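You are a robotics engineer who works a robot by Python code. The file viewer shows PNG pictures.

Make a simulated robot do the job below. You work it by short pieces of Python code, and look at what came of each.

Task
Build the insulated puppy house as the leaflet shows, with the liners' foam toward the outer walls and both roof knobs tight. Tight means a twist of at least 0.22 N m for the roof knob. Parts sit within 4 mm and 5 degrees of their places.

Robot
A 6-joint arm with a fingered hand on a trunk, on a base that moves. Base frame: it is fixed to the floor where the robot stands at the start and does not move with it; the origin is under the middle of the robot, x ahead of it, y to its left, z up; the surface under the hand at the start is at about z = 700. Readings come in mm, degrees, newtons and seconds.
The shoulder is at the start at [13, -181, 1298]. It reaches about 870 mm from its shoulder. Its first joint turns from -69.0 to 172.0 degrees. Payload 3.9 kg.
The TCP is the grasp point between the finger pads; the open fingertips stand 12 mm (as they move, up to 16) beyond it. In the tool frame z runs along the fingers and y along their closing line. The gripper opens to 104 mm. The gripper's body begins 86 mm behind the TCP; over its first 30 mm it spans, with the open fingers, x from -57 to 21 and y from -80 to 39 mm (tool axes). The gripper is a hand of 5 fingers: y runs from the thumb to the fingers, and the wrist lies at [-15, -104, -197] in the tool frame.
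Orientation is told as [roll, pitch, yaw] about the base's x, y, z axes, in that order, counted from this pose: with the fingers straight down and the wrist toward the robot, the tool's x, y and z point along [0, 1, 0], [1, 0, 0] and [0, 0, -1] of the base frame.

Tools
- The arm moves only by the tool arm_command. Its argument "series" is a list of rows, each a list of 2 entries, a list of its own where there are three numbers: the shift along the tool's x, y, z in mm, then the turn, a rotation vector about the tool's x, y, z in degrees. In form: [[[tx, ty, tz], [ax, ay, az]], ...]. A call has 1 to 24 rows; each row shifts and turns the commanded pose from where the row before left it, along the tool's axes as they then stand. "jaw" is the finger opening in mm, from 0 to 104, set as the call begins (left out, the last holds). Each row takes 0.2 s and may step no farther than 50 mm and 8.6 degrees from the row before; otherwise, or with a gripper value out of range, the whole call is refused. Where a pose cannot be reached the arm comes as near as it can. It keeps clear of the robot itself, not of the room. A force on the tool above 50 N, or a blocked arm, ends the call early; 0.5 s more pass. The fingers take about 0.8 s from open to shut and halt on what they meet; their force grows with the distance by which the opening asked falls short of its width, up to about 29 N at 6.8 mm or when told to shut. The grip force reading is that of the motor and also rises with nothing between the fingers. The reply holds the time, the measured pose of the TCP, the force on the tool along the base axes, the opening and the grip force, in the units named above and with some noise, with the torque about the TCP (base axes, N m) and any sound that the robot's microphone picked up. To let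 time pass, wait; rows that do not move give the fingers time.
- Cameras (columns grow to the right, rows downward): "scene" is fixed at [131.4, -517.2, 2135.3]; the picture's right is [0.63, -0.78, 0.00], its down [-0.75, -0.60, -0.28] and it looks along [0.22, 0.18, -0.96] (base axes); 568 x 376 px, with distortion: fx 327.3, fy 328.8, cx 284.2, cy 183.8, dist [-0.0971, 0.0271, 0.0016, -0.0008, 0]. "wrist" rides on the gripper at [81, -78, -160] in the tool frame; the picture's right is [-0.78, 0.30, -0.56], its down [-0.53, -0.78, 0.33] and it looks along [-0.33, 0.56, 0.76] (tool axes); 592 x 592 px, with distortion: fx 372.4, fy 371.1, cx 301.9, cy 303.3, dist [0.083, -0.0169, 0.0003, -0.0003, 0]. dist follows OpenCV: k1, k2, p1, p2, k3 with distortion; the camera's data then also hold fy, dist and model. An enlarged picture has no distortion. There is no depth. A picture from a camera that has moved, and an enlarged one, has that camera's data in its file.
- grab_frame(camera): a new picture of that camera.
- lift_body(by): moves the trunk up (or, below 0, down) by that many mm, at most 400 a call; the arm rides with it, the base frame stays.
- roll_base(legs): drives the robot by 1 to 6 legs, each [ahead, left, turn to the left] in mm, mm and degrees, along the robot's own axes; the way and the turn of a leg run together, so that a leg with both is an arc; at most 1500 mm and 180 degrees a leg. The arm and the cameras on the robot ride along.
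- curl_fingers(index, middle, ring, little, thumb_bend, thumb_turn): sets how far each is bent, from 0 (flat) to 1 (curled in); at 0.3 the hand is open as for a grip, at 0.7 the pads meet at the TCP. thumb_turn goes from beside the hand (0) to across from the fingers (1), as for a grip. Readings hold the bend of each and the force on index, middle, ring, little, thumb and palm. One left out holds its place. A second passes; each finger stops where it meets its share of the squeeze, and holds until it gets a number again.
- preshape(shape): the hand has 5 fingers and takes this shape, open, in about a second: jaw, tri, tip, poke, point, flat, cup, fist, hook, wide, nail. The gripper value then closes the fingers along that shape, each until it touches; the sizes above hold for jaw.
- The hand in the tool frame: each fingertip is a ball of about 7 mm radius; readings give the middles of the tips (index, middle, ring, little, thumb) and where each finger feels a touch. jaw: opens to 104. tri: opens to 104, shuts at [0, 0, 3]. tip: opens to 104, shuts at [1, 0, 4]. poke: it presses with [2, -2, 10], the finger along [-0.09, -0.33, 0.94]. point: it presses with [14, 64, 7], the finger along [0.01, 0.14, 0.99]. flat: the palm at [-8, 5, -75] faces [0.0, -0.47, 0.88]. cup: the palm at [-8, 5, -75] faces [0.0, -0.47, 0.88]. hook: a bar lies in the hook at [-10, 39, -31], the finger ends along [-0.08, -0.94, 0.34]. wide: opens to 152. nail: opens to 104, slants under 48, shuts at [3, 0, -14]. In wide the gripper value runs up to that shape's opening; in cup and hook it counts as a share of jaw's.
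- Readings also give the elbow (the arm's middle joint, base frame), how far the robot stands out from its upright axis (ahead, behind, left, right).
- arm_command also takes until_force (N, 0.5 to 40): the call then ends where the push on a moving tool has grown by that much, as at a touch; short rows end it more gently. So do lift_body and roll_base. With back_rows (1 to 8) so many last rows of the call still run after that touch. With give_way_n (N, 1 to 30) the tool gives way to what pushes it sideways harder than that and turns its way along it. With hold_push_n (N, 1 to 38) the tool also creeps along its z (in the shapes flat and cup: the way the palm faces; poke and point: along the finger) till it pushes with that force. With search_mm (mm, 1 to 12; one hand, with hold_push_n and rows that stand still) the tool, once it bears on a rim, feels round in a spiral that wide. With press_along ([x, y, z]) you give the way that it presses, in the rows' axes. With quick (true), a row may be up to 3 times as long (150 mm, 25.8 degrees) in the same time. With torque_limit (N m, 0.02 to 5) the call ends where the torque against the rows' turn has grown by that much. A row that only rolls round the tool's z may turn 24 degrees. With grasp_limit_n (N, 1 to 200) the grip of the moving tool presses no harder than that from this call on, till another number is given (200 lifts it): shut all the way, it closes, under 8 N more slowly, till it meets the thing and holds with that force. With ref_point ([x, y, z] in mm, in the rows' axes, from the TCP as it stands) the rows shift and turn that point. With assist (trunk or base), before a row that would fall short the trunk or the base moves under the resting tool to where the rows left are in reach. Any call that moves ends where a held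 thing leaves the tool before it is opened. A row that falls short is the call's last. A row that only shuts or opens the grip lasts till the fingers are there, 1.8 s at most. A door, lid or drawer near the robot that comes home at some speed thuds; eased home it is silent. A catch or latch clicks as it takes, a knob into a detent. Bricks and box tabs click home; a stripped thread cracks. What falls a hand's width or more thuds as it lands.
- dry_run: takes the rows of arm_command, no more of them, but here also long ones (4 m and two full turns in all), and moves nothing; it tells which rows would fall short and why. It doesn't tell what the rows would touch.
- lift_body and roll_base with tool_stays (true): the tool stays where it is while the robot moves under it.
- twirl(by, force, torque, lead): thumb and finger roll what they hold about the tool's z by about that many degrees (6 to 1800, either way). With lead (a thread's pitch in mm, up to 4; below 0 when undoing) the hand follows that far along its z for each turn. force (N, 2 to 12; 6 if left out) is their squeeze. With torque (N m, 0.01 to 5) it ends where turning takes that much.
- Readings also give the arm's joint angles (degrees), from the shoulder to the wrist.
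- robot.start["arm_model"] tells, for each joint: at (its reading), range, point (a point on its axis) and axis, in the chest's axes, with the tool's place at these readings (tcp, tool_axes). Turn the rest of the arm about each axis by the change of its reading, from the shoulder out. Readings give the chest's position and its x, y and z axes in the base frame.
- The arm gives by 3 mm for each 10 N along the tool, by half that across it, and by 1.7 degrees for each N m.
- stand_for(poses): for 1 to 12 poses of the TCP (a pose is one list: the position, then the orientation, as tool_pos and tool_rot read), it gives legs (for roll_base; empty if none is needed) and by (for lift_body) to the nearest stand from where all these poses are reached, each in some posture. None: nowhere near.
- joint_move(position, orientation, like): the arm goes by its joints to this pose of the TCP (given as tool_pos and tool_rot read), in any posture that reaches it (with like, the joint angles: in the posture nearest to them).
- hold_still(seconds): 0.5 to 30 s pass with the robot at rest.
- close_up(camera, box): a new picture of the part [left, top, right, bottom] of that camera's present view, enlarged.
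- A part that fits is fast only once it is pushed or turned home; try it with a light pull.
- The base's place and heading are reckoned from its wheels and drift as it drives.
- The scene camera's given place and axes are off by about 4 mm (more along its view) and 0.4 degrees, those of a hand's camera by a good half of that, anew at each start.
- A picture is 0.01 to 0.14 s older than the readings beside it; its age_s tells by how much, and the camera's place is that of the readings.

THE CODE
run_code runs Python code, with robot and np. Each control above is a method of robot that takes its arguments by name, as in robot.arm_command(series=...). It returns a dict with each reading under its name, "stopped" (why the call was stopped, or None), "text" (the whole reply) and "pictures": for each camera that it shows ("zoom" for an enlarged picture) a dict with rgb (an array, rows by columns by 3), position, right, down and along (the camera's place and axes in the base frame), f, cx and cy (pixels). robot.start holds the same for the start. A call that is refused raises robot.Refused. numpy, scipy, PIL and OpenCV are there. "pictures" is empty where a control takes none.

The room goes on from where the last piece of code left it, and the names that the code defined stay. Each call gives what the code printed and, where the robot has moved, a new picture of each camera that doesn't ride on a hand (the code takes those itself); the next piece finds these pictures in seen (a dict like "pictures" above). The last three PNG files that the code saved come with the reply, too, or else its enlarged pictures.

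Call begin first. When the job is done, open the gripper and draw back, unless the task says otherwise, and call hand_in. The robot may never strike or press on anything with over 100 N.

Request:
begin()

```text
The code runs in /workdir/runs/start0.
time_s: 0.0
tool_pos: [371.4, -289.8, 940.3]
tool_rot: [0.1, -0.1, 0.2]
wrist_force: [-0.3, -0.1, -0.5]
moment: [0.01, -0.02, 0.04]
opening: 103.8
grasp_force: 0.0
shape: jaw
bend: [0.3, 0.3, 0.3, 0.3, 0.3, 0.97]
finger forces: [0.1, 0.0, 0.1, 0.0, 0.0, 0.0]
fingertips: [[5.9, 58.2, 3.1], [-10.9, 59.9, 3.5], [-27.9, 59.3, 0.2], [-43.1, 56.9, -18.3], [-0.4, -59.1, 1.6]]
joint angles: [-10.2, 26.8, 0.0, 134.8, 17.8, -84.1, 18.6]
elbow: [-13.0, -331.6, 1002.3]
trunk travel left (down, up): [-400.0, 57.0]
robot x, y, heading: [-0.7, 0.9, 0.2]
stands out: [447.0, 284.0, 284.0, 404.0]
chest position: [-27.3, -3.6, 1297.0]
chest axes: [[1.0, 0.0, -0.0095], [0.0, 1.0, 0.0028], [0.0095, -0.0028, 1.0]]
at 0 s; pictures: scene
```

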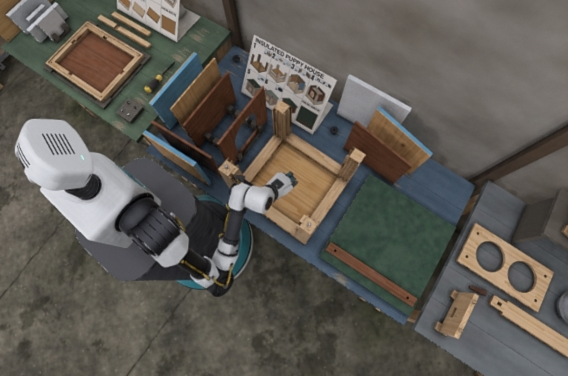

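```python
from PIL import Image
def save(p,name,scale=1):
    im=Image.fromarray(p['rgb'].astype(np.uint8))
    if scale!=1: im=im.resize((int(im.width*scale),int(im.height*scale)),Image.LANCZOS)
    im.save(name)
r=robot.close_up(camera='scene',box=[235,30,345,140]); print(r['text']); save(r['pictures']['zoom'],'a.png')
print({k:v for k,v in r['pictures']['zoom'].items() if k!='rgb'})
r=robot.close_up(camera='scene',box=[130,40,300,210]); save(r['pictures']['zoom'],'b.png')
r=robot.grab_frame(camera='wrist'); save(r['pictures']['wrist'],'c.png')
print(robot.start.keys()); print(robot.start['arm_model'])
```

```text
3.31 times; it has an f, cx and cy of its own
{'position': array([ 131.4, -517.2, 2135.3]), 'right': array([ 0.6263, -0.7796,  0.    ]), 'down': array([-0.7478, -0.6007, -0.2826]), 'along': array([ 0.2203,  0.177 , -0.9593]), 'f': 1084.4, 'cx': 263.9, 'cy': 521.2, 'age_s': 0.026}
dict_keys(['stopped', 'text', 'time_s', 'tool_pos', 'tool_rot', 'wrist_force', 'moment', 'opening', 'grasp_force', 'shape', 'bend', 'finger forces', 'fingertips', 'joint angles', 'elbow', 'trunk travel left (down, up)', 'robot x, y, heading', 'stands out', 'chest position', 'chest axes', 'pictures', 'arm_model'])
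{'at': [-10.2, 26.84, 0.0, 134.75, 17.77, -84.07, 18.56], 'range': [[-66.0, 170.0], [-23.0, 147.0], [0.0, 0.0], [2.0, 144.0], [-164.0, 164.0], [-115.0, 115.0], [-172.0, 172.0]], 'point': [[40.3, -107.9, 1.4], [40.3, -177.6, 1.6], [24.6, -222.7, -85.5], [17.3, -327.9, -293.9], [113.2, -306.6, -268.6], [295.9, -299.2, -155.1], [329.4, -299.4, -198.8]], 'axis': [[0.0, -1.0, 0.0028], [-0.9841, 0.0005, 0.1774], [0.0, 0.0, 0.0], [0.0801, -0.891, 0.4469], [0.8104, 0.3193, 0.4913], [0.2534, -0.947, 0.1974], [0.6092, -0.0022, -0.793]], 'slides': [False, False, False, False, False, False, False], 'tcp': [402.1, -284.8, -351.5], 'tool_axes': [[-0.001, 1.0, -0.0036], [1.0, 0.0011, 0.0092], [0.0092, -0.0036, -1.0]]}
at 0 s; pictures: a.png, b.png, c.png
```

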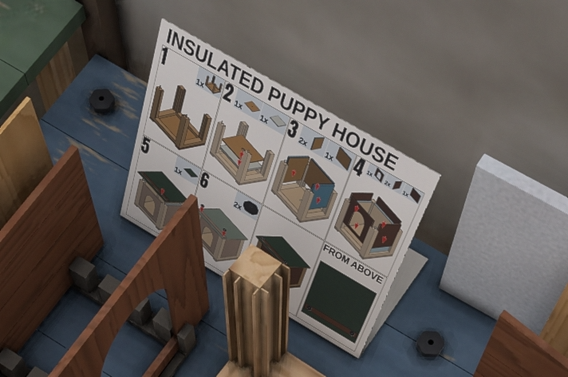

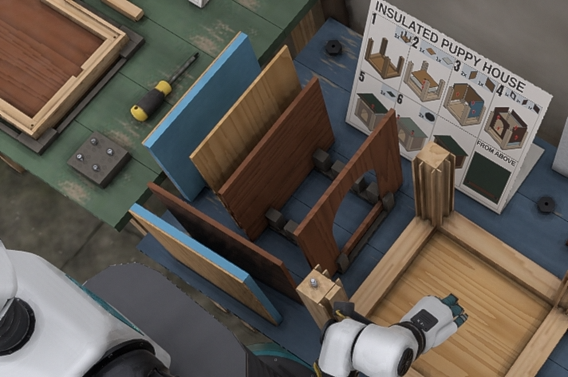

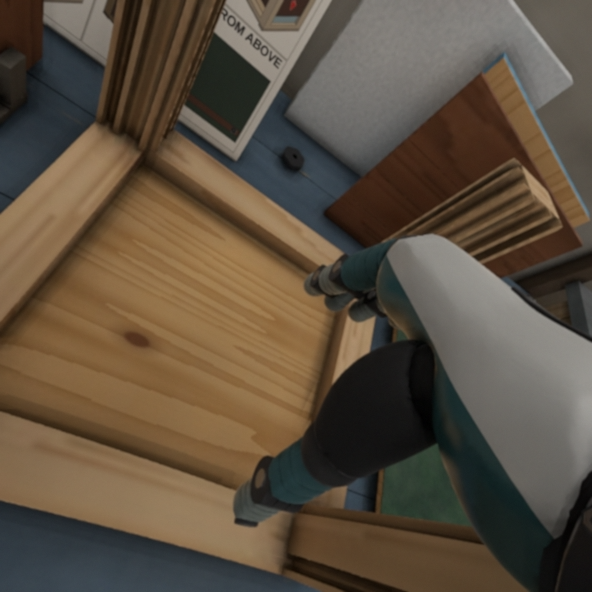

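```python
r=robot.close_up(camera='scene',box=[245,40,300,95]);  save(r['pictures']['zoom'],'a.png',2)
r=robot.close_up(camera='scene',box=[282,62,337,117]); save(r['pictures']['zoom'],'b.png',2)
r=robot.close_up(camera='scene',box=[300,60,480,330]); save(r['pictures']['zoom'],'c.png',2)
```

```text
at 0 s; pictures: a.png, b.png, c.png
```

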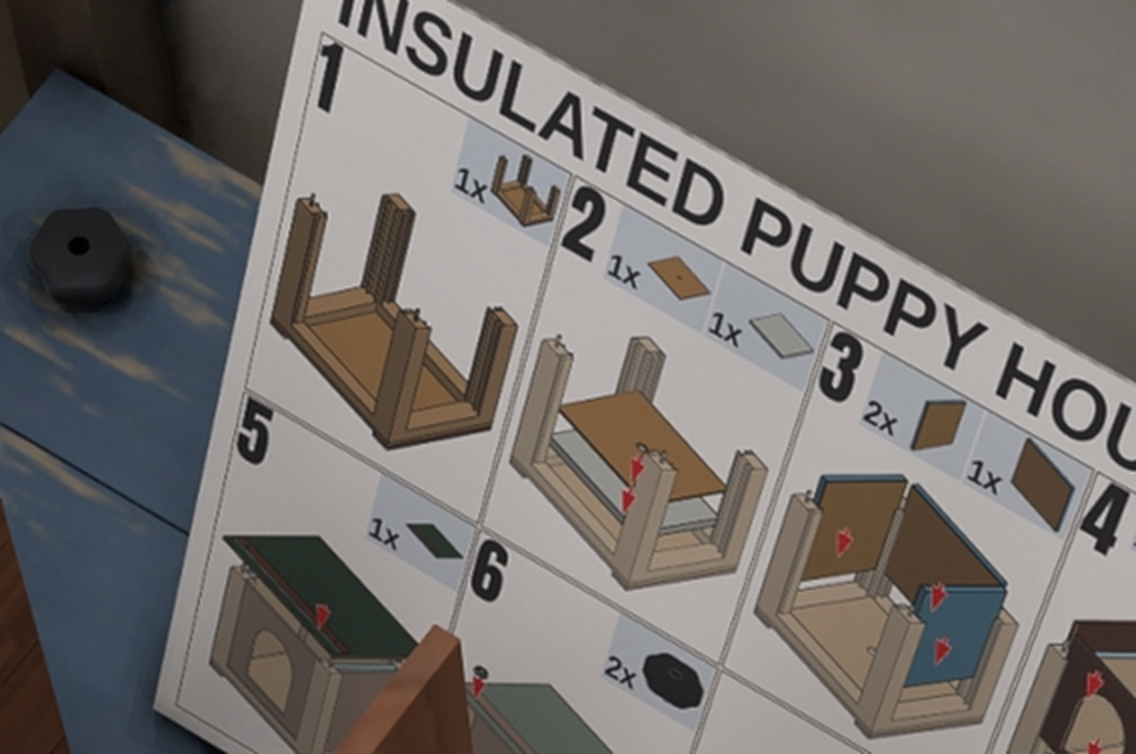

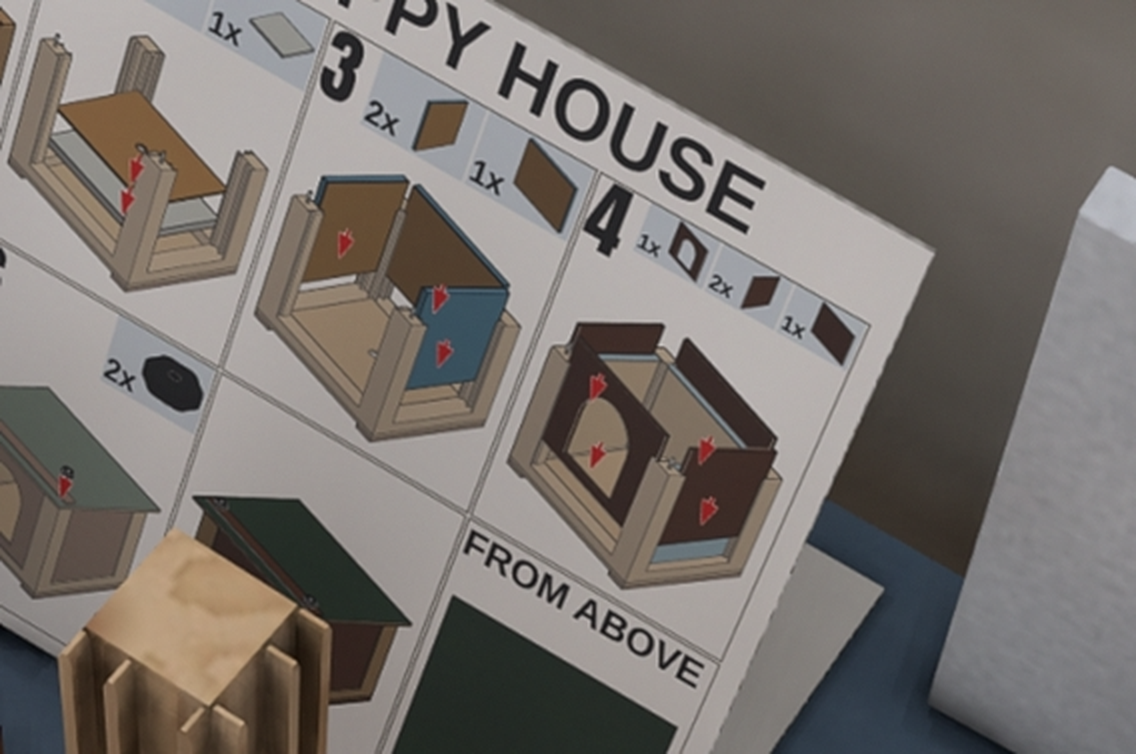

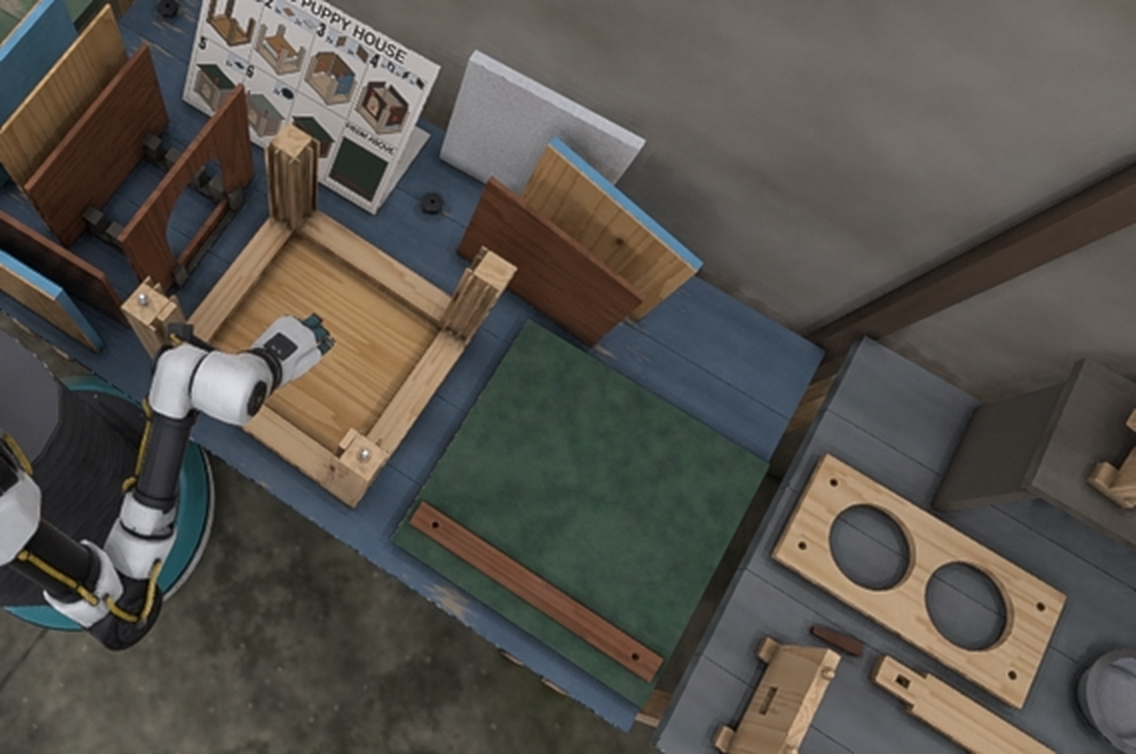

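```python
r=robot.close_up(camera='scene',box=[140,45,270,175]);  save(r['pictures']['zoom'],'a.png',2); Z1=r['pictures']['zoom']
r=robot.close_up(camera='scene',box=[135,110,255,200]); save(r['pictures']['zoom'],'b.png',2); Z2=r['pictures']['zoom']
r=robot.close_up(camera='scene',box=[320,70,440,190]); save(r['pictures']['zoom'],'c.png',2); Z3=r['pictures']['zoom']
```

```text
at 0 s; pictures: a.png, b.png, c.png
```

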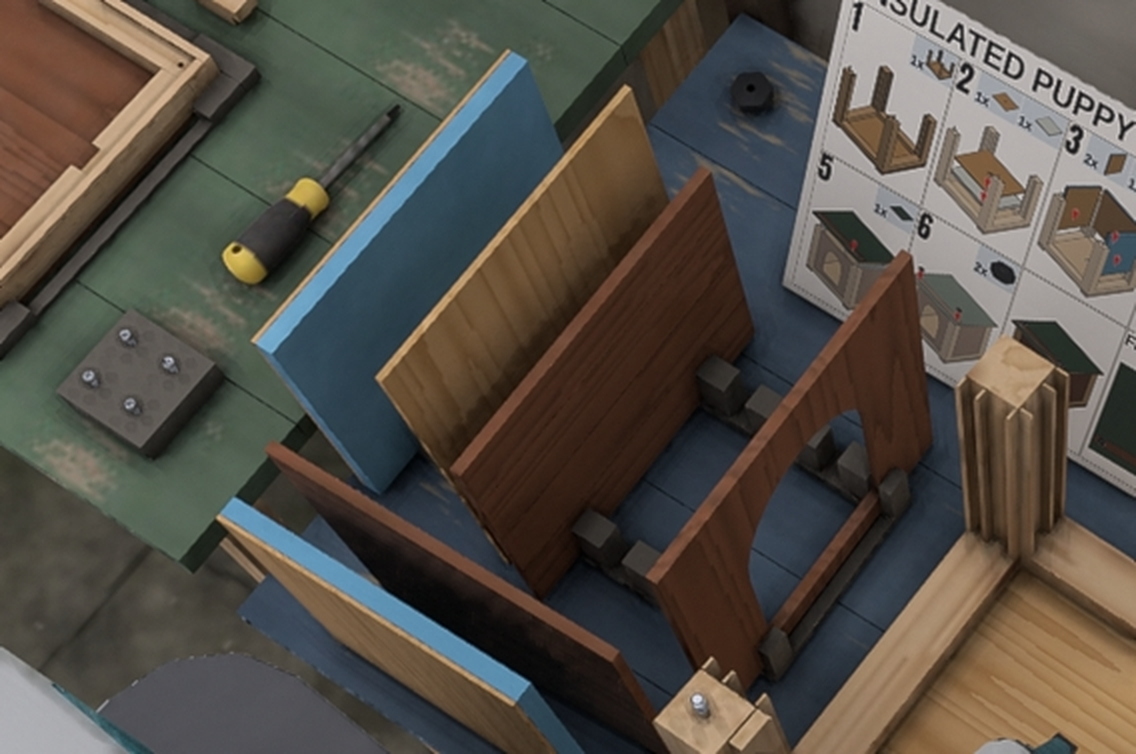

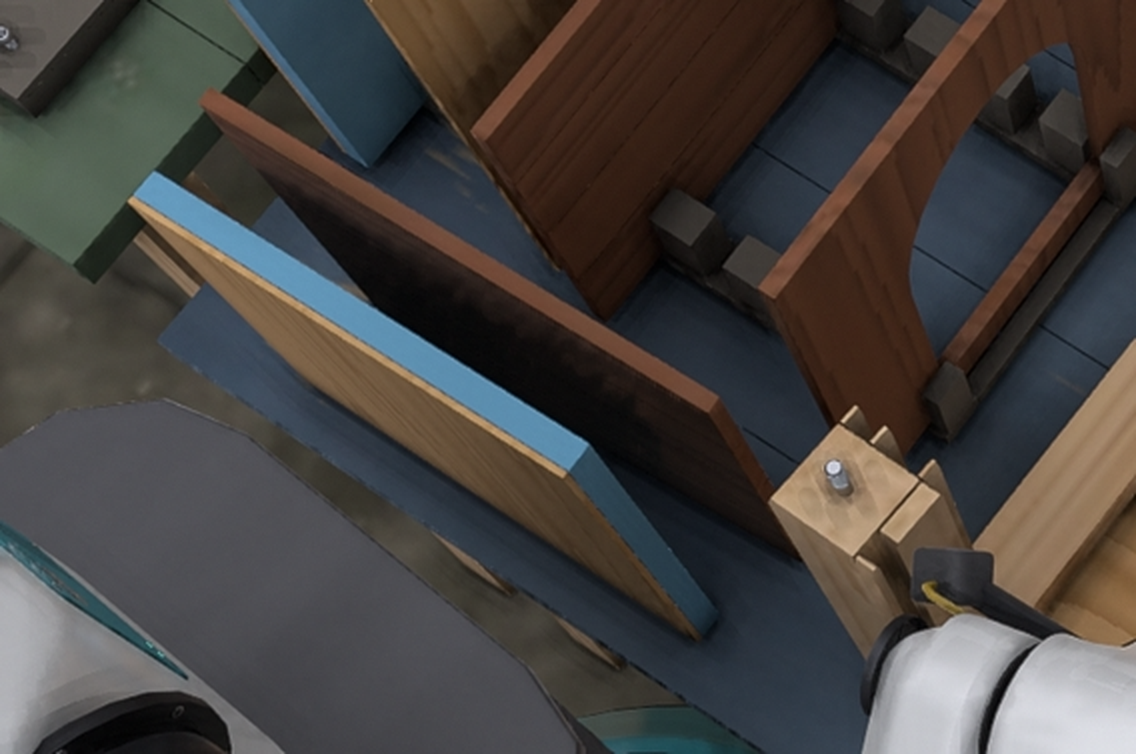

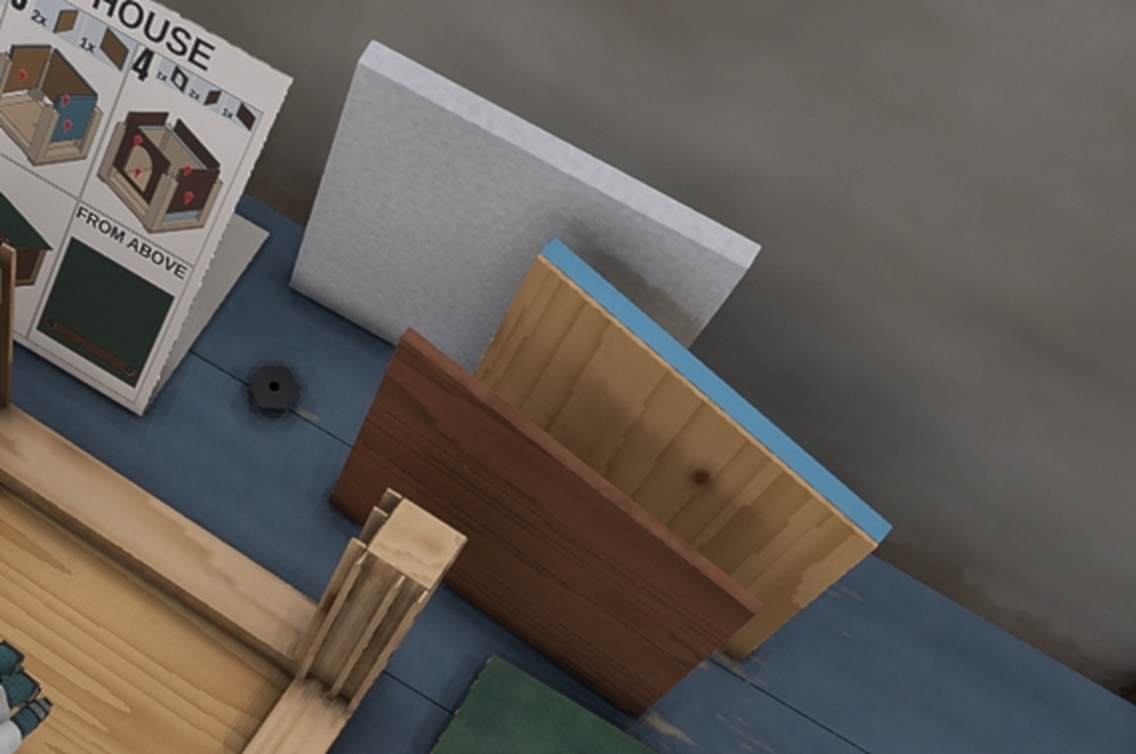

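```python
import cv2, pickle
from scipy.spatial.transform import Rotation as Rot
from PIL import ImageDraw
np.set_printoptions(precision=1,suppress=True,linewidth=160)
R0=np.array([[0,1,0],[1,0,0],[0,0,-1.]]).T
def rpy2R(r): return Rot.from_euler('xyz',r,degrees=True).as_matrix()@R0
def R2rpy(R): return Rot.from_matrix(R@R0.T).as_euler('xyz',degrees=True)
def camK(p):
    f=p['f']; fy=p.get('fy',f)
    return np.array([[f,0,p['cx']],[0,fy,p['cy']],[0,0,1.]]), np.array(p.get('dist',[0,0,0,0,0]),float)
def camR(p):
    M=np.array([p['right'],p['down'],p['along']],float).T
    u,s,vt=np.linalg.svd(M); return u@vt
def ray(p,uv,scale=1):
    K,d=camK(p)
    uv=(np.array(uv,float)+0.5)/scale-0.5
    n=cv2.undistortPoints(uv.reshape(1,1,2),K,d).ravel()
    v=camR(p)@np.array([n[0],n[1],1]); return np.array(p['position'],float),v/np.linalg.norm(v)
def onz(p,uv,z,scale=1):
    o,v=ray(p,uv,scale); return o+v*(z-o[2])/v[2]
def onplane(p,uv,P,n,scale=1):
    o,v=ray(p,uv,scale); n=np.array(n,float); return o+v*((np.array(P)-o)@n)/(v@n)
def proj(p,X,scale=1):
    K,d=camK(p); X=np.atleast_2d(np.array(X,float))
    Xc=(X-p['position'])@camR(p)
    uv,_=cv2.projectPoints(Xc,np.zeros(3),np.zeros(3),K,d)
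    return (uv.reshape(-1,2)+0.5)*scale-0.5
def tri(rays):
    A=np.zeros((3,3));b=np.zeros(3)
    for o,v in rays:
        M=np.eye(3)-np.outer(v,v);A+=M;b+=M@o
    X=np.linalg.solve(A,b)
    return X,[round(float(np.linalg.norm(np.cross(X-o,v))),1) for o,v in rays]
def vert(p,uvb,uvt,zb,scale=1):
    B=onz(p,uvb,zb,scale); o,v=ray(p,uvt,scale)
    t=((B-o)[:2]@v[:2])/(v[:2]@v[:2]); return B,o+v*t
S0=robot.start['pictures']['scene']; print({k:v for k,v in S0.items() if k!='rgb'})
for zb in (680,700):
  print('zb',zb)
  print('foam',vert(Z3,(291,286),(359,62),zb,2), onz(Z3,(273,388),zb+10,2))
  print('wallR',vert(Z3,(331,501),(402,337),zb,2),vert(Z3,(640,716),(756,615),zb,2))
  print('linerR',vert(Z3,(742,659),(873,549),zb,2))
  print('linerF',vert(Z2,(697,640),(566,476),zb,2))
  print('linerB',vert(Z1,(381,493),(270,353),zb,2))
  print('back',vert(Z1,(541,597),(461,478),zb,2),vert(Z1,(752,340),(713,172),zb,2))
  print('door',vert(Z1,(932,442),(911,255),zb,2))
  print('table corner',onz(Z2,(160,342),zb,2),onz(Z1,(742,15),zb,2))
  print('knob',onz(Z1,(752,90),zb+10,2))
W0=robot.grab_frame(camera='wrist')['pictures']['wrist']
print({k:v for k,v in W0.items() if k!='rgb'})
print(tri([ray(W0,(292,157)),ray(Z3,(273,386),2)]))
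print(tri([ray(W0,(324,213)),ray(Z3,(331,501),2)]))
print(tri([ray(W0,(285,116)),ray(Z3,(291,286),2)]))
```

```text
{'position': array([ 131.4, -517.2, 2135.3]), 'right': array([ 0.6, -0.8,  0. ]), 'down': array([-0.7, -0.6, -0.3]), 'along': array([ 0.2,  0.2, -1. ]), 'f': 327.3, 'cx': 284.2, 'cy': 183.8, 'fy': 328.8, 'dist': array([-0.1,  0. ,  0. , -0. ,  0. ]), 'model': 'radial', 'age_s': 0.026}
zb 680
foam (array([ 914. , -225.2,  680. ]), array([ 913.3, -223.4,  984. ])) [ 826.8 -269.4  690. ]
wallR (array([ 781.6, -360.9,  680. ]), array([ 781.1, -359.1,  955.8])) (array([ 785.9, -647.7,  680. ]), array([ 785.8, -647.8,  912.6]))
linerR (array([ 873.2, -683.5,  680. ]), array([ 873.3, -683. ,  911.8]))
linerF (array([238. ,  15.3, 680. ]), array([238.2,  15.2, 956.6]))
linerB (array([332.7, 365.6, 680. ]), array([330. , 366.1, 918.7]))
back (array([348.4, 189.8, 680. ]), array([347. , 190.3, 907.2])) (array([648.5, 212.4, 680. ]), array([652.7, 209.4, 923.6]))
door (array([671.6,  22.3, 680. ]), array([670.8,  23.1, 969.2]))
table corner [175.5 381.4 680. ] [904.2 448.7 680. ]
knob [842.1 379.9 690. ]
zb 700
foam (array([ 903.3, -229.3,  700. ]), array([ 902.6, -227.4,  999.9])) [ 817.1 -272.8  710. ]
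wallR (array([ 772.7, -363.1,  700. ]), array([ 772.2, -361.2,  972. ])) (array([ 776.9, -645.9,  700. ]), array([ 776.8, -646. ,  929.4]))
linerR (array([ 863. , -681.3,  700. ]), array([ 863.1, -680.8,  928.6]))
linerF (array([236.5,   8. , 700. ]), array([236.7,   7.9, 972.8]))
linerB (array([329.9, 353.4, 700. ]), array([327.3, 354. , 935.4]))
back (array([345.5, 180.1, 700. ]), array([344. , 180.5, 924.1])) (array([641.4, 202.3, 700. ]), array([645.5, 199.4, 940.2]))
door (array([664.2,  14.9, 700. ]), array([663.4,  15.7, 985.2]))
table corner [174.9 369.1 700. ] [893.6 435.5 700. ]
knob [832.3 367.5 710. ]
{'position': array([ 293.5, -208.6, 1098.9]), 'right': array([ 0.3, -0.8,  0.6]), 'down': array([-0.8, -0.5, -0.3]), 'along': array([ 0.6, -0.3, -0.8]), 'f': 372.4, 'cx': 301.9, 'cy': 303.3, 'fy': 371.1, 'dist': array([ 0.1, -0. ,  0. , -0. ,  0. ]), 'model': 'radial', 'age_s': 0.025}
(array([ 823.9, -271.4,  696.6]), [2.0, 2.0])
(array([ 775.6, -363.9,  689.9]), [2.3, 2.3])
(array([ 909.5, -228.6,  686.8]), [2.1, 2.1])
at 0 s; pictures: none, as the robot has not moved
```

```python
ST={'r':robot.start}
def upd(r):
    if 'tool_pos' in r: ST['r']=r
    return r
def P(): return np.array(ST['r']['tool_pos'],float)
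def RR(): return rpy2R(ST['r']['tool_rot'])
def brief(r=None):
    r=r or ST['r']
    print('t',r['time_s'],'pos',np.array(r['tool_pos']),'rot',np.array(r['tool_rot']),'F',np.array(r['wrist_force']),'M',list(np.round(r['moment'],2)),'open',r['opening'],'g',r['grasp_force'],'STOP:' if r['stopped'] else '',r['stopped'] or '')
    for l in r['text'].split('\n'):
        if any(w in l.lower() for w in ('sound','short','heard','click','thud','left the')): print('   !!',l)
def mkrows(wps,step=40,astep=7,p0=None,Rs=None,ref=None):
    p=P() if p0 is None else np.array(p0,float); R=RR() if Rs is None else Rs
    rows=[]
    for (q,Q) in wps:
        q=p if q is None else np.array(q,float); Q=R if Q is None else (rpy2R(Q) if np.shape(Q)==(3,) else Q)
        rv=Rot.from_matrix(R.T@Q).as_rotvec()
        n=max(1,int(np.ceil(np.linalg.norm(q-p)/step)),int(np.ceil(np.degrees(np.linalg.norm(rv))/astep)))
        d=(q-p)/n; dR=Rot.from_rotvec(rv/n).as_matrix()
        for i in range(n):
            rows.append([[float(x) for x in R.T@d],[float(x) for x in np.degrees(rv/n)]]); R=R@dR
        p=q;R=Q
    return rows
def run(rows,quiet=False,**kw):
    for i in range(0,len(rows),24):
        r=upd(robot.arm_command(series=rows[i:i+24],**kw))
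        if r['stopped']: break
    if not quiet: brief(r)
    return r
def go(q=None,Q=None,step=40,astep=7,quiet=False,**kw): return run(mkrows([(q,Q)],step,astep),quiet,**kw)
def path(wps,step=40,astep=7,quiet=False,**kw): return run(mkrows(wps,step,astep),quiet,**kw)
def rel(d,step=40,**kw): return go(P()+np.array(d,float),None,step,**kw)
def dry(wps):
    rows=mkrows(wps,step=4000,astep=170); r=robot.dry_run(series=rows); print(r['text']); return r
def wr(name=None,scale=1.5):
    p=robot.grab_frame(camera='wrist')['pictures']['wrist']
    if name: save(p,name,scale)
    return p
def zoom(cam,box,name=None,scale=2):
    p=robot.close_up(camera=cam,box=[int(b) for b in box])['pictures']['zoom']
    if name: save(p,name,scale)
    return p
r=go([371,-290,1150],[0,0,0]); print(r['text']); print(r['pictures'].keys())
W1=wr('a.png')
```

```text
t 1.9 pos [ 373.  -287.7 1033.4] rot [ 0.2 -0.1  0.2] F [-0.2  0.5  0.1] M [np.float64(-0.02), np.float64(-0.03), np.float64(-0.02)] open 103.7 g 0.1  
   !! out of reach, approached as far as the arm can: row 3 (row 3: joint 3 at its end (1 is at the shoulder); short by 12.0 mm and 0.0 degrees)
time_s: 1.9
tool_pos: [373.0, -287.7, 1033.4]
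tool_rot: [0.2, -0.1, 0.2]
wrist_force: [-0.2, 0.5, 0.1]
moment: [-0.02, -0.03, -0.02]
opening: 103.7
grasp_force: 0.1
shape: jaw
bend: [0.3, 0.3, 0.3, 0.3, 0.3, 0.97]
finger forces: [0.0, 0.0, 0.0, 0.1, 0.0, 0.1]
fingertips: [[5.9, 58.2, 3.1], [-10.9, 59.9, 3.5], [-27.9, 59.3, 0.2], [-43.1, 56.9, -18.3], [-0.4, -59.1, 1.6]]
joint angles: [-1.2, 40.7, 0.0, 144.0, 30.8, -96.3, 32.0]
elbow: [33.9, -395.8, 1046.9]
out of reach, approached as far as the arm can: row 3 (row 3: joint 3 at its end (1 is at the shoulder); short by 12.0 mm and 0.0 degrees)
joints allow a turn about the tool's z of: [60.0, 0.0]
trunk travel left (down, up): [-400.0, 57.0]
robot x, y, heading: [-0.7, 0.9, 0.2]
stands out: [449.0, 284.0, 284.0, 478.0]
chest position: [-26.9, -3.7, 1297.0]
chest axes: [[1.0, 0.0, -0.0098], [0.0, 1.0, 0.0029], [0.0098, -0.0029, 0.9999]]
dict_keys([])
at 2 s; pictures: scene, a.png
```

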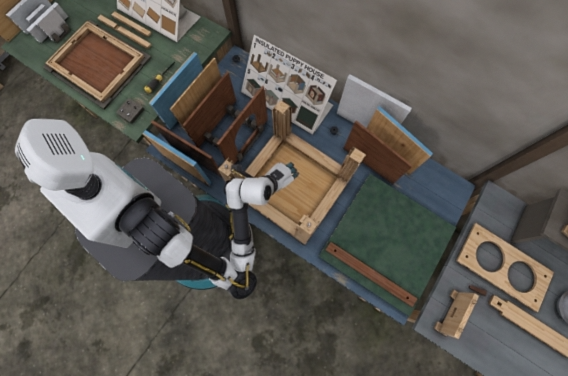

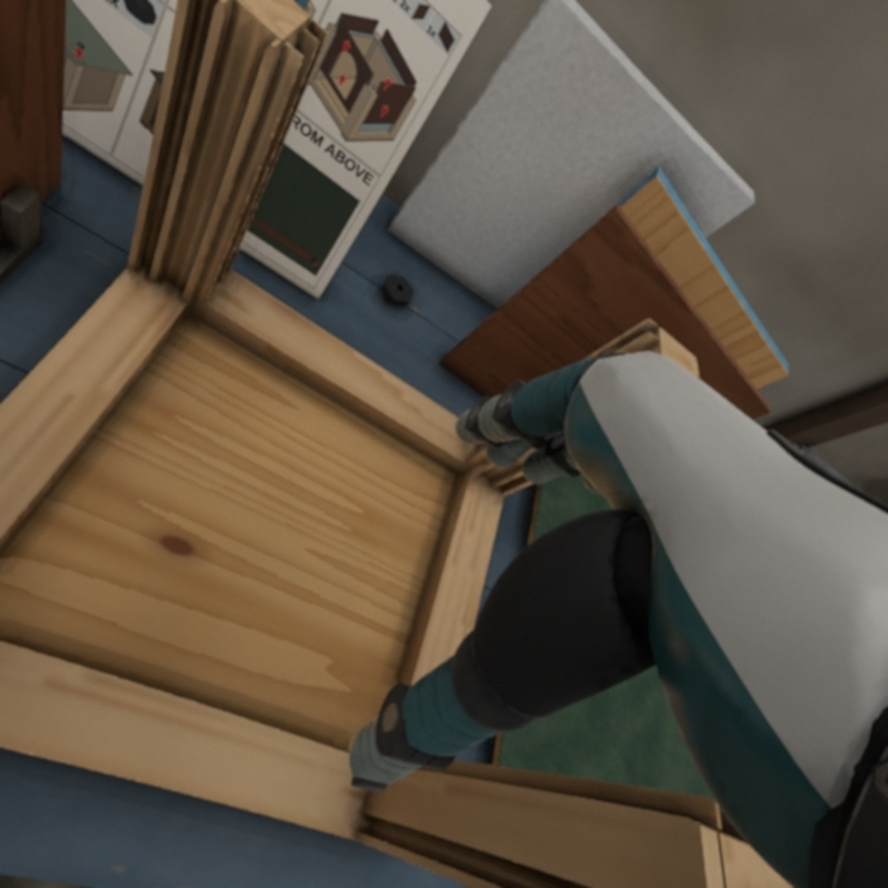

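```python
from scipy.optimize import least_squares
AM=robot.start['arm_model']
JI=[0,1,3,4,5,6]
q0=np.array(AM['at']); JP=np.array(AM['point']); JA=np.array(AM['axis']); JR=np.array(AM['range'])
T0=np.array(AM['tcp']); TA=np.array(AM['tool_axes']).T; u,s,vt=np.linalg.svd(TA); TA=u@vt
JAn=JA/np.maximum(np.linalg.norm(JA,axis=1,keepdims=True),1e-9)
def rodr(a,t):
    K=np.array([[0,-a[2],a[1]],[a[2],0,-a[0]],[-a[1],a[0],0]]); return np.eye(3)+np.sin(t)*K+(1-np.cos(t))*K@K
def fkc(q6,pts=False):
    R=np.eye(3);t=np.zeros(3);L=[]
    for k,i in enumerate(JI):
        L.append(R@JP[i]+t)
        Ri=rodr(JAn[i],np.radians(q6[k]-q0[i])); ti=JP[i]-Ri@JP[i]
        t=R@ti+t; R=R@Ri
    if pts: return R@T0+t,R@TA,np.array(L)
    return R@T0+t,R@TA
def chest(r=None):
    r=r or ST['r']; C=np.array(r['chest axes']).T; u,s,vt=np.linalg.svd(C); return np.array(r['chest position'],float),u@vt
def qnow(): return np.array(ST['r']['joint angles'])[JI]
LO=JR[JI,0];HI=JR[JI,1]
def ik(p,R,qi=None,ch=None):
    c,C=ch or chest(); 
    if np.shape(R)==(3,): R=rpy2R(R)
    pc=C.T@(np.array(p,float)-c); Rc=C.T@R
    qi=qnow() if qi is None else qi
    def f(q):
        a,B=fkc(q); return np.r_[a-pc,300*Rot.from_matrix(B.T@Rc).as_rotvec()]
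    s=least_squares(f,np.clip(qi,LO+.01,HI-.01),bounds=(LO,HI),max_nfev=60)
    return s.x,np.linalg.norm(s.fun)
def ikall(p,R,ch=None,n=12,seed=0):
    rng=np.random.default_rng(seed); out=[]
    for k in range(n):
        qi=qnow() if k==0 else rng.uniform(LO,HI)
        q,e=ik(p,R,qi,ch)
        if e<1 and not any(np.abs(q-o).max()<2 for o in out): out.append(q)
    return out
def margin(q): return float(np.min(np.r_[q-LO,HI-q]))
def links(q,ch=None):
    c,C=ch or chest(); a,B,L=fkc(q,True); return (C@L.T).T+c
c,C=chest(); a,B=fkc(qnow()); print(C@a+c,R2rpy(C@B),P()); print(links(qnow()))
def chat(x,y,h=0,z=1297):
    Rz=Rot.from_euler('z',h,degrees=True).as_matrix(); return (np.array([x,y,0])+Rz@np.array([-27,-4,0])+[0,0,z],Rz)
ch=chat(0,0,0,1354)
import time;t=time.time()
for z in (1000,1100,1200,1270):
  for x in (300,400,500,600,700,800):
    s=''
    for yaw in (-90,-45,0,45,90,135,180):
        o=ikall([x,-290,z],[0,0,yaw],ch,n=4)
        s+=' %4s'%(('%d'%max(margin(q) for q in o)) if o else '-')
    print(z,x,s)
print(time.time()-t)
```

```text
[ 373.6 -285.8 1034.6] [0.  0.  0.1] [ 373.  -287.7 1033.4]
[[  13.4 -111.6 1297.7]
 [  13.4 -181.3 1297.7]
 [  35.5 -397.1 1046. ]
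 [ 118.  -357.5 1089.6]
 [ 269.2 -301.  1231.9]
 [ 302.3 -301.  1187.9]]
1000 300     4    5    0    -   32    -    -
1000 400     4   19   16   32   12    -    -
1000 500     8   20   28   35    9    -    -
1000 600    18   21   31   36    -    -    -
1000 700     -   22   29    -    -    -    -
1000 800     -    -    -    -    -    -    -
1100 300     -    -    -    -    -    -    -
1100 400     -    1   21   22    5    -    -
1100 500     -    9   12   24    -    -    -
1100 600     7   20   21   25    5    -    -
1100 700     -   21   29    -    -    -    -
1100 800     -    -    -    -    -    -    -
1200 300     -    -    -    -    -    -    -
1200 400     -    -   21   14    -    -    -
1200 500     -    -    2    3    -    -    -
1200 600     0    9    9    6    -    -    -
1200 700     -   21   28    -    -    -    -
1200 800     -    -    -    -    -    -    -
1270 300     -    -    -    -   18    -    -
1270 400     -    -    5   16    -    -    -
1270 500     -    -    0    -    -    -    -
1270 600     -    4    3    9    -    -    -
1270 700     -   21   24    -    -    -    -
1270 800     -    -    -    -    -    -    -
41.91686677932739
at 2 s; pictures: none, as the robot has not moved
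```

```python
r=upd(robot.lift_body(by=55)); brief(); print(r['chest position'],r['chest axes'])
r=upd(robot.roll_base(legs=[[-150,0,0]])); brief(); print(r['robot x, y, heading'],r['chest position'],r['stands out'])
go([480,-290,1100],[0,0,0]); print(ST['r']['joint angles'],ST['r']['elbow'])
W2=wr('a.png')
Z4=zoom('scene',[210,90,380,260],'b.png')
```

```text
t 3.2 pos [ 372.4 -289.6 1087.1] rot [ 0.2 -0.1  0.2] F [ 0.  -0.8 -0.7] M [np.float64(-0.02), np.float64(0.01), np.float64(0.0)] open 103.7 g 0.0  
[-29.8, -4.4, 1351.1] [[1.0, 0.0, 0.0001], [0.0, 1.0, 0.0032], [-0.0001, -0.0032, 1.0]]
t 5.2 pos [ 222.2 -288.5 1088.8] rot [ 0.2 -0.1  0.2] F [ 0.3 -0.4 -0.2] M [np.float64(-0.01), np.float64(0.01), np.float64(0.01)] open 103.7 g 0.0  
[-150.9, 4.1, -0.1] [-179.4, -3.9, 1349.7] [448.0, 307.0, 284.0, 475.0]
t 7.8 pos [ 481.9 -290.6 1098. ] rot [0.2 0.  0.2] F [ 0.7  0.1 -0.2] M [np.float64(0.0), np.float64(0.03), np.float64(-0.01)] open 103.7 g 0.1  
[45.3, 8.6, 0.0, 81.0, 8.6, -89.4, -1.4] [111.1, -228.9, 1142.6]
at 8 s; pictures: scene, a.png, b.png
```

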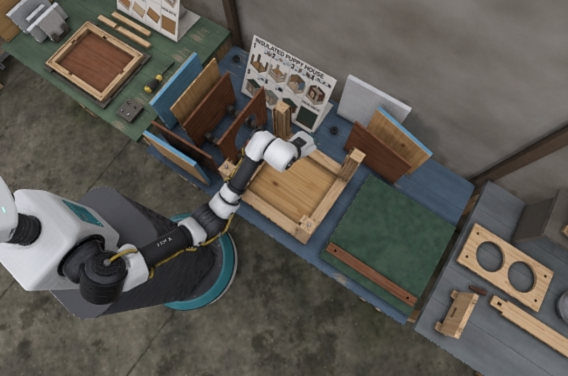

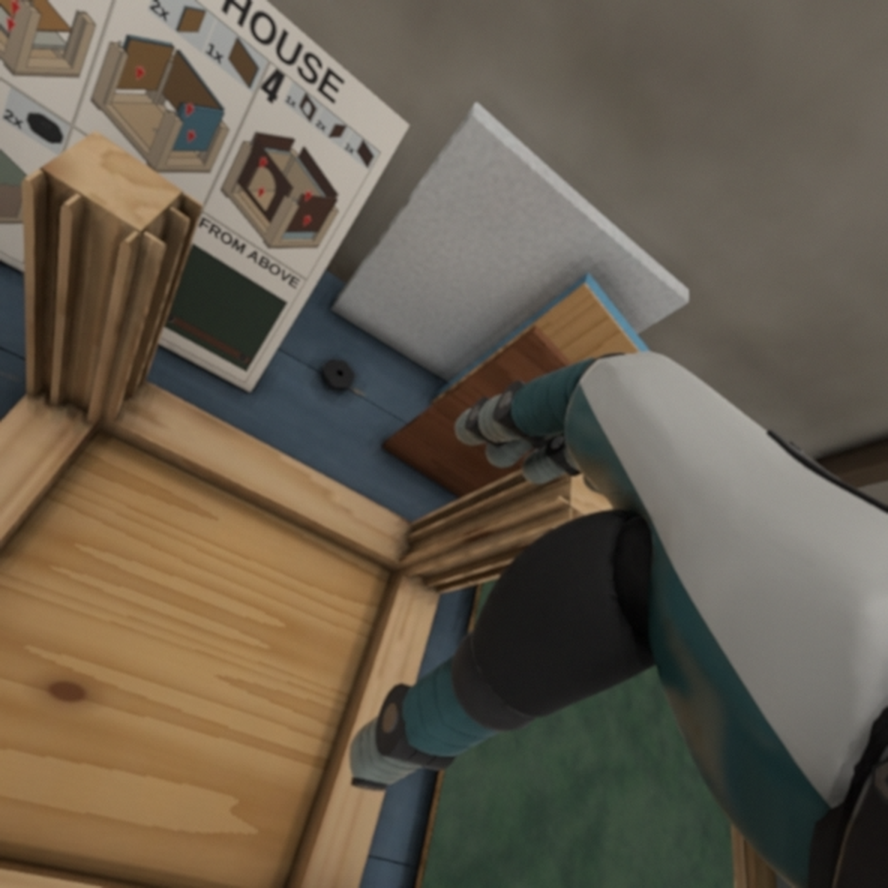

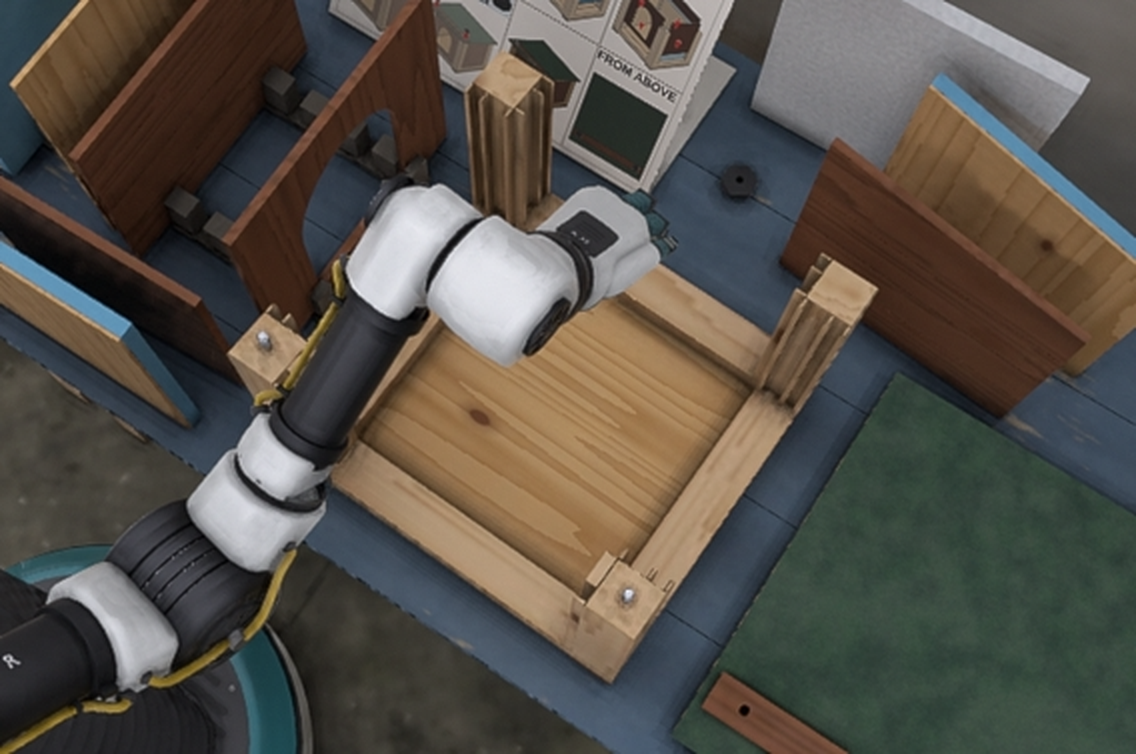

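```python
def brief(r=None):
    r=r or ST['r']
    print('t',r['time_s'],'pos',np.array(r['tool_pos']),'rot',np.array(r['tool_rot']),'F',np.array(r['wrist_force']),'M',r['moment'],'open',r['opening'],'g',r['grasp_force'],'STOP:' if r['stopped'] else '',r['stopped'] or '')
    known=('time_s','tool_pos','tool_rot','wrist_force','moment','opening','grasp_force','shape','bend','finger forces','fingertips','joint angles','elbow','trunk travel','robot x','stands out','chest ','joints allow')
    for l in r['text'].split('\n'):
        if l and not l.startswith(known): print('   !!',l)
V={}
def shot(key,name=None,scale=1.5):
    p=wr(name,scale); p['tp']=P(); p['tR']=RR(); p['base']=ST['r']['robot x, y, heading']; V[key]=p; return p
def chk(wps,ch=None,n=6):
    # follow a path with the own model; gives worst margin and error
    p=P();R=RR();q=qnow();out=[]
    for (a,Q) in wps:
        a=p if a is None else np.array(a,float); Q=R if Q is None else (rpy2R(Q) if np.shape(Q)==(3,) else Q)
        rv=Rot.from_matrix(R.T@Q).as_rotvec(); wm=999;we=0
        for t in np.linspace(0,1,n+1)[1:]:
            q,e=ik(p+(a-p)*t,R@Rot.from_rotvec(rv*t).as_matrix(),q,ch); wm=min(wm,margin(q)); we=max(we,e)
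        print(a,R2rpy(Q),'q',q,'margin %.0f err %.0f'%(wm,we),'elbow',links(q,ch)[2]); p=a;R=Q
    return q
chk([([400,-290,1100],[15,25,0]),([330,-150,1100],[15,25,0]),([330,-400,1100],[15,25,0]),([480,-400,1100],[15,25,0]),([480,-150,1100],[15,25,0])])
print(rpy2R([15,25,0])@np.array([-.33,.56,.76]))
```

```text
[ 400. -290. 1100.] [15. 25.  0.] q [  48.8   16.    78.5   27.4 -114.7   11.2] margin 0 err 0 elbow [ 122.3 -270.8 1163.6]
[ 330. -150. 1100.] [15. 25.  0.] q [  34.4   -4.8  100.     8.3 -115.    15.1] margin 0 err 54 elbow [  74.1 -151.9 1095.8]
[ 330. -400. 1100.] [15. 25.  0.] q [  38.4   37.3   87.8   49.8 -113.4   13. ] margin 0 err 52 elbow [  50.3 -380.5 1163.5]
[ 480. -400. 1100.] [15. 25.  0.] q [ 80.5  20.3  14.9  18.7 -85.6 -11.3] margin 2 err 19 elbow [ 174.7 -294.6 1329.1]
[ 480. -150. 1100.] [15. 25.  0.] q [  62.3   -2.6   52.8   10.5 -101.5   13.3] margin 13 err 6 elbow [ 170.  -164.8 1223.5]
[ 0.2 -0.1 -1. ]
at 8 s; pictures: none, as the robot has not moved
```

```python
chk([([330,-200,1120],[0,5,20]),([250,-330,1120],[0,5,40]),([330,-480,1120],[0,5,75]),([450,-480,1120],[0,0,100]),([450,-250,1120],[0,0,100]),([400,-100,1120],[0,0,90]),([400,-50,1120],[0,0,-30])])
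```

```text
[ 330. -200. 1120.] [ 0.  5. 20.] q [  30.2    2.1  117.8   14.3 -115.   -10.5] margin 0 err 14 elbow [  55.  -191.8 1080. ]
[ 250. -330. 1120.] [-0.  5. 40.] q [  3.7  76.  126.8  83.  -69.2  -3.8] margin 0 err 12 elbow [-101.4 -501.  1273.7]
[ 330. -480. 1120.] [ 0.  5. 75.] q [  46.9   45.9   69.7   71.5 -115.   -73.7] margin 0 err 12 elbow [  52.2 -417.4 1215.6]
[ 450. -480. 1120.] [  0.   0. 100.] q [  80.8   28.9   18.7   36.  -112.3 -117.8] margin 0 err 76 elbow [ 154.4 -339.7 1334.1]
[ 450. -250. 1120.] [  0.   0. 100.] q [  77.4   11.4   26.6   40.5 -113.5  -97.7] margin 2 err 60 elbow [ 186.7 -244.8 1309.1]
[ 400. -100. 1120.] [ 0.  0. 90.] q [  52.8   -2.    74.1   42.8 -115.   -64.2] margin 0 err 35 elbow [ 144.8 -168.3 1174.7]
[ 400.  -50. 1120.] [  0.   0. -30.] q [ 43.9 -23.   82.9 -34.3 -99.   27.1] margin 0 err 71 elbow [  95.9  -50.4 1152.1]
at 8 s; pictures: none, as the robot has not moved
```

```python
A6=JAn[JI];P6=JP[JI];Q6=q0[JI]
K6=np.array([[[0,-a[2],a[1]],[a[2],0,-a[0]],[-a[1],a[0],0]] for a in A6]); KK6=K6@K6
def fkv(q):
    N=len(q);R=np.tile(np.eye(3),(N,1,1));t=np.zeros((N,3));L=[];Ax=[]
    for k in range(6):
        L.append(R@P6[k]+t);Ax.append(R@A6[k])
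        th=np.radians(q[:,k]-Q6[k])[:,None,None]
        Ri=np.eye(3)+np.sin(th)*K6[k]+(1-np.cos(th))*KK6[k]; ti=P6[k]-Ri@P6[k]
        t=np.einsum('nij,nj->ni',R,ti)+t;R=R@Ri
    return R@T0+t,R@TA,np.stack(L,1),np.stack(Ax,1)
def ikv(pc,Rc,q,it=40):
    q=q.copy()
    for i in range(it):
        a,B,L,Ax=fkv(q)
        e=np.concatenate([pc-a,300*Rot.from_matrix(Rc@B.transpose(0,2,1)).as_rotvec()],1)
        en=np.linalg.norm(e,axis=1)
        if en.max()<0.05: break
        J=np.concatenate([np.cross(Ax,a[:,None]-L),300*Ax],2).transpose(0,2,1)
        lam=(20+0.2*en)[:,None,None]**2*0.05
        dq=np.degrees(np.linalg.solve(J.transpose(0,2,1)@J+lam*np.eye(6),(J.transpose(0,2,1)@e[...,None]))[...,0])
        dq*=np.minimum(1,30/np.maximum(np.abs(dq).max(1),1e-9))[:,None]
        q=np.clip(q+dq,LO,HI)
    return q,en
SEEDS=np.random.default_rng(1).uniform(LO,HI,(24,6))
def asR(R): return rpy2R(R) if np.shape(R)==(3,) else R
def ikall(p,R,ch=None):
    c,C=ch or chest(); R=asR(R)
    q,e=ikv(C.T@(np.array(p,float)-c),C.T@R,np.vstack([qnow(),SEEDS]))
    out=[]
    for a in q[e<1]:
        if not any(np.abs(a-o).max()<3 for o in out): out.append(a)
    return out
def ik(p,R,qi=None,ch=None):
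    c,C=ch or chest(); R=asR(R); qi=qnow() if qi is None else qi
    q,e=ikv(C.T@(np.array(p,float)-c),C.T@R,np.array([qi],float)); return q[0],e[0]
t=time.time()
for p,R in [([480,-290,1100],[0,0,0]),([480,-290,1250],[0,0,0]),([400,-290,1250],[0,0,90]),([300,-290,1100],[0,0,90]),([300,-290,1100],[0,0,45])]:
    print(p,R)
    for q in ikall(p,R): print('   ',q,'%.0f'%margin(q),links(q)[2])
print(time.time()-t)
```

```text
[480, -290, 1100] [0, 0, 0]
    [ 45.1   9.1  81.5   9.  -89.6  -1.3] 25 [ 115.9 -231.8 1141.4]
[480, -290, 1250] [0, 0, 0]
    [  62.7    8.8   79.4    8.2 -105.1   -1.6] 10 [ 167.8 -230.5 1227.5]
[400, -290, 1250] [0, 0, 90]
[300, -290, 1100] [0, 0, 90]
    [  36.6   37.3   75.5 -106.7  115.    98.3] 0 [  44.3 -380.2 1157.4]
    [-49.7 135.9  88.9   5.3  53.4  54.6] 11 [  64.7 -410.  1481.8]
[300, -290, 1100] [0, 0, 45]
    [ 18.7  43.7 119.5  67.7 -92.4 -15.2] 23 [ -31.8 -408.4 1134.1]
    [  21.4   49.9   96.2 -105.3   85.4  144.5] 27 [ -31.1 -432.9 1163.5]
    [ -38.3  146.1  103.2 -155.5  -21.5  -92.7] 1 [  57.9 -364.2 1548.1]
    [-38.3 121.5 105.1 -15.2  19.1 104.2] 26 [  -5.5 -462.  1468.4]
0.10522317886352539
at 8 s; pictures: none, as the robot has not moved
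```

```python
chk([([330,-200,1100],[0,-5,10]),([280,-330,1100],[0,-5,35]),([350,-450,1100],[-10,-10,60])])
go([330,-200,1100],[0,-5,10]); shot('f1','a.png',1.7)
go([280,-330,1100],[0,-5,35]); shot('f2','b.png',1.7)
go([350,-450,1100],[-10,-10,60]); shot('f3','c.png',1.7)
```

```text
[ 330. -200. 1100.] [ 0. -5. 10.] q [  22.2   -1.6  124.4    5.4 -104.9   -6.6] margin 10 err 0 elbow [  15.6 -170.7 1056. ]
[ 280. -330. 1100.] [ 0. -5. 35.] q [ -6.5  80.8 124.6  79.5 -47.8  -1.2] margin 11 err 0 elbow [-112.6 -506.5 1295.5]
[ 350. -450. 1100.] [-10. -10.  60.] q [ 27.5  56.7  83.7  92.  -83.1 -62.3] margin 25 err 0 elbow [ -26.1 -456.4 1203.9]
t 10.0 pos [ 329.1 -196.9 1100.4] rot [-0.3 -5.   9.5] F [0.5 0.1 0.6] M [-0.01, 0.0, 0.01] open 103.7 g 0.0  
t 12.3 pos [ 280.9 -331.5 1100.2] rot [ 0.3 -5.2 35.3] F [0.4 0.2 0.8] M [0.01, 0.02, -0.02] open 103.7 g 0.0  
t 13.8 pos [ 350.4 -452.2 1100.7] rot [-10.   -9.6  59.9] F [0.3 0.9 0.4] M [0.01, -0.03, 0.01] open 103.7 g 0.0
at 14 s; pictures: scene, a.png, b.png, c.png
```

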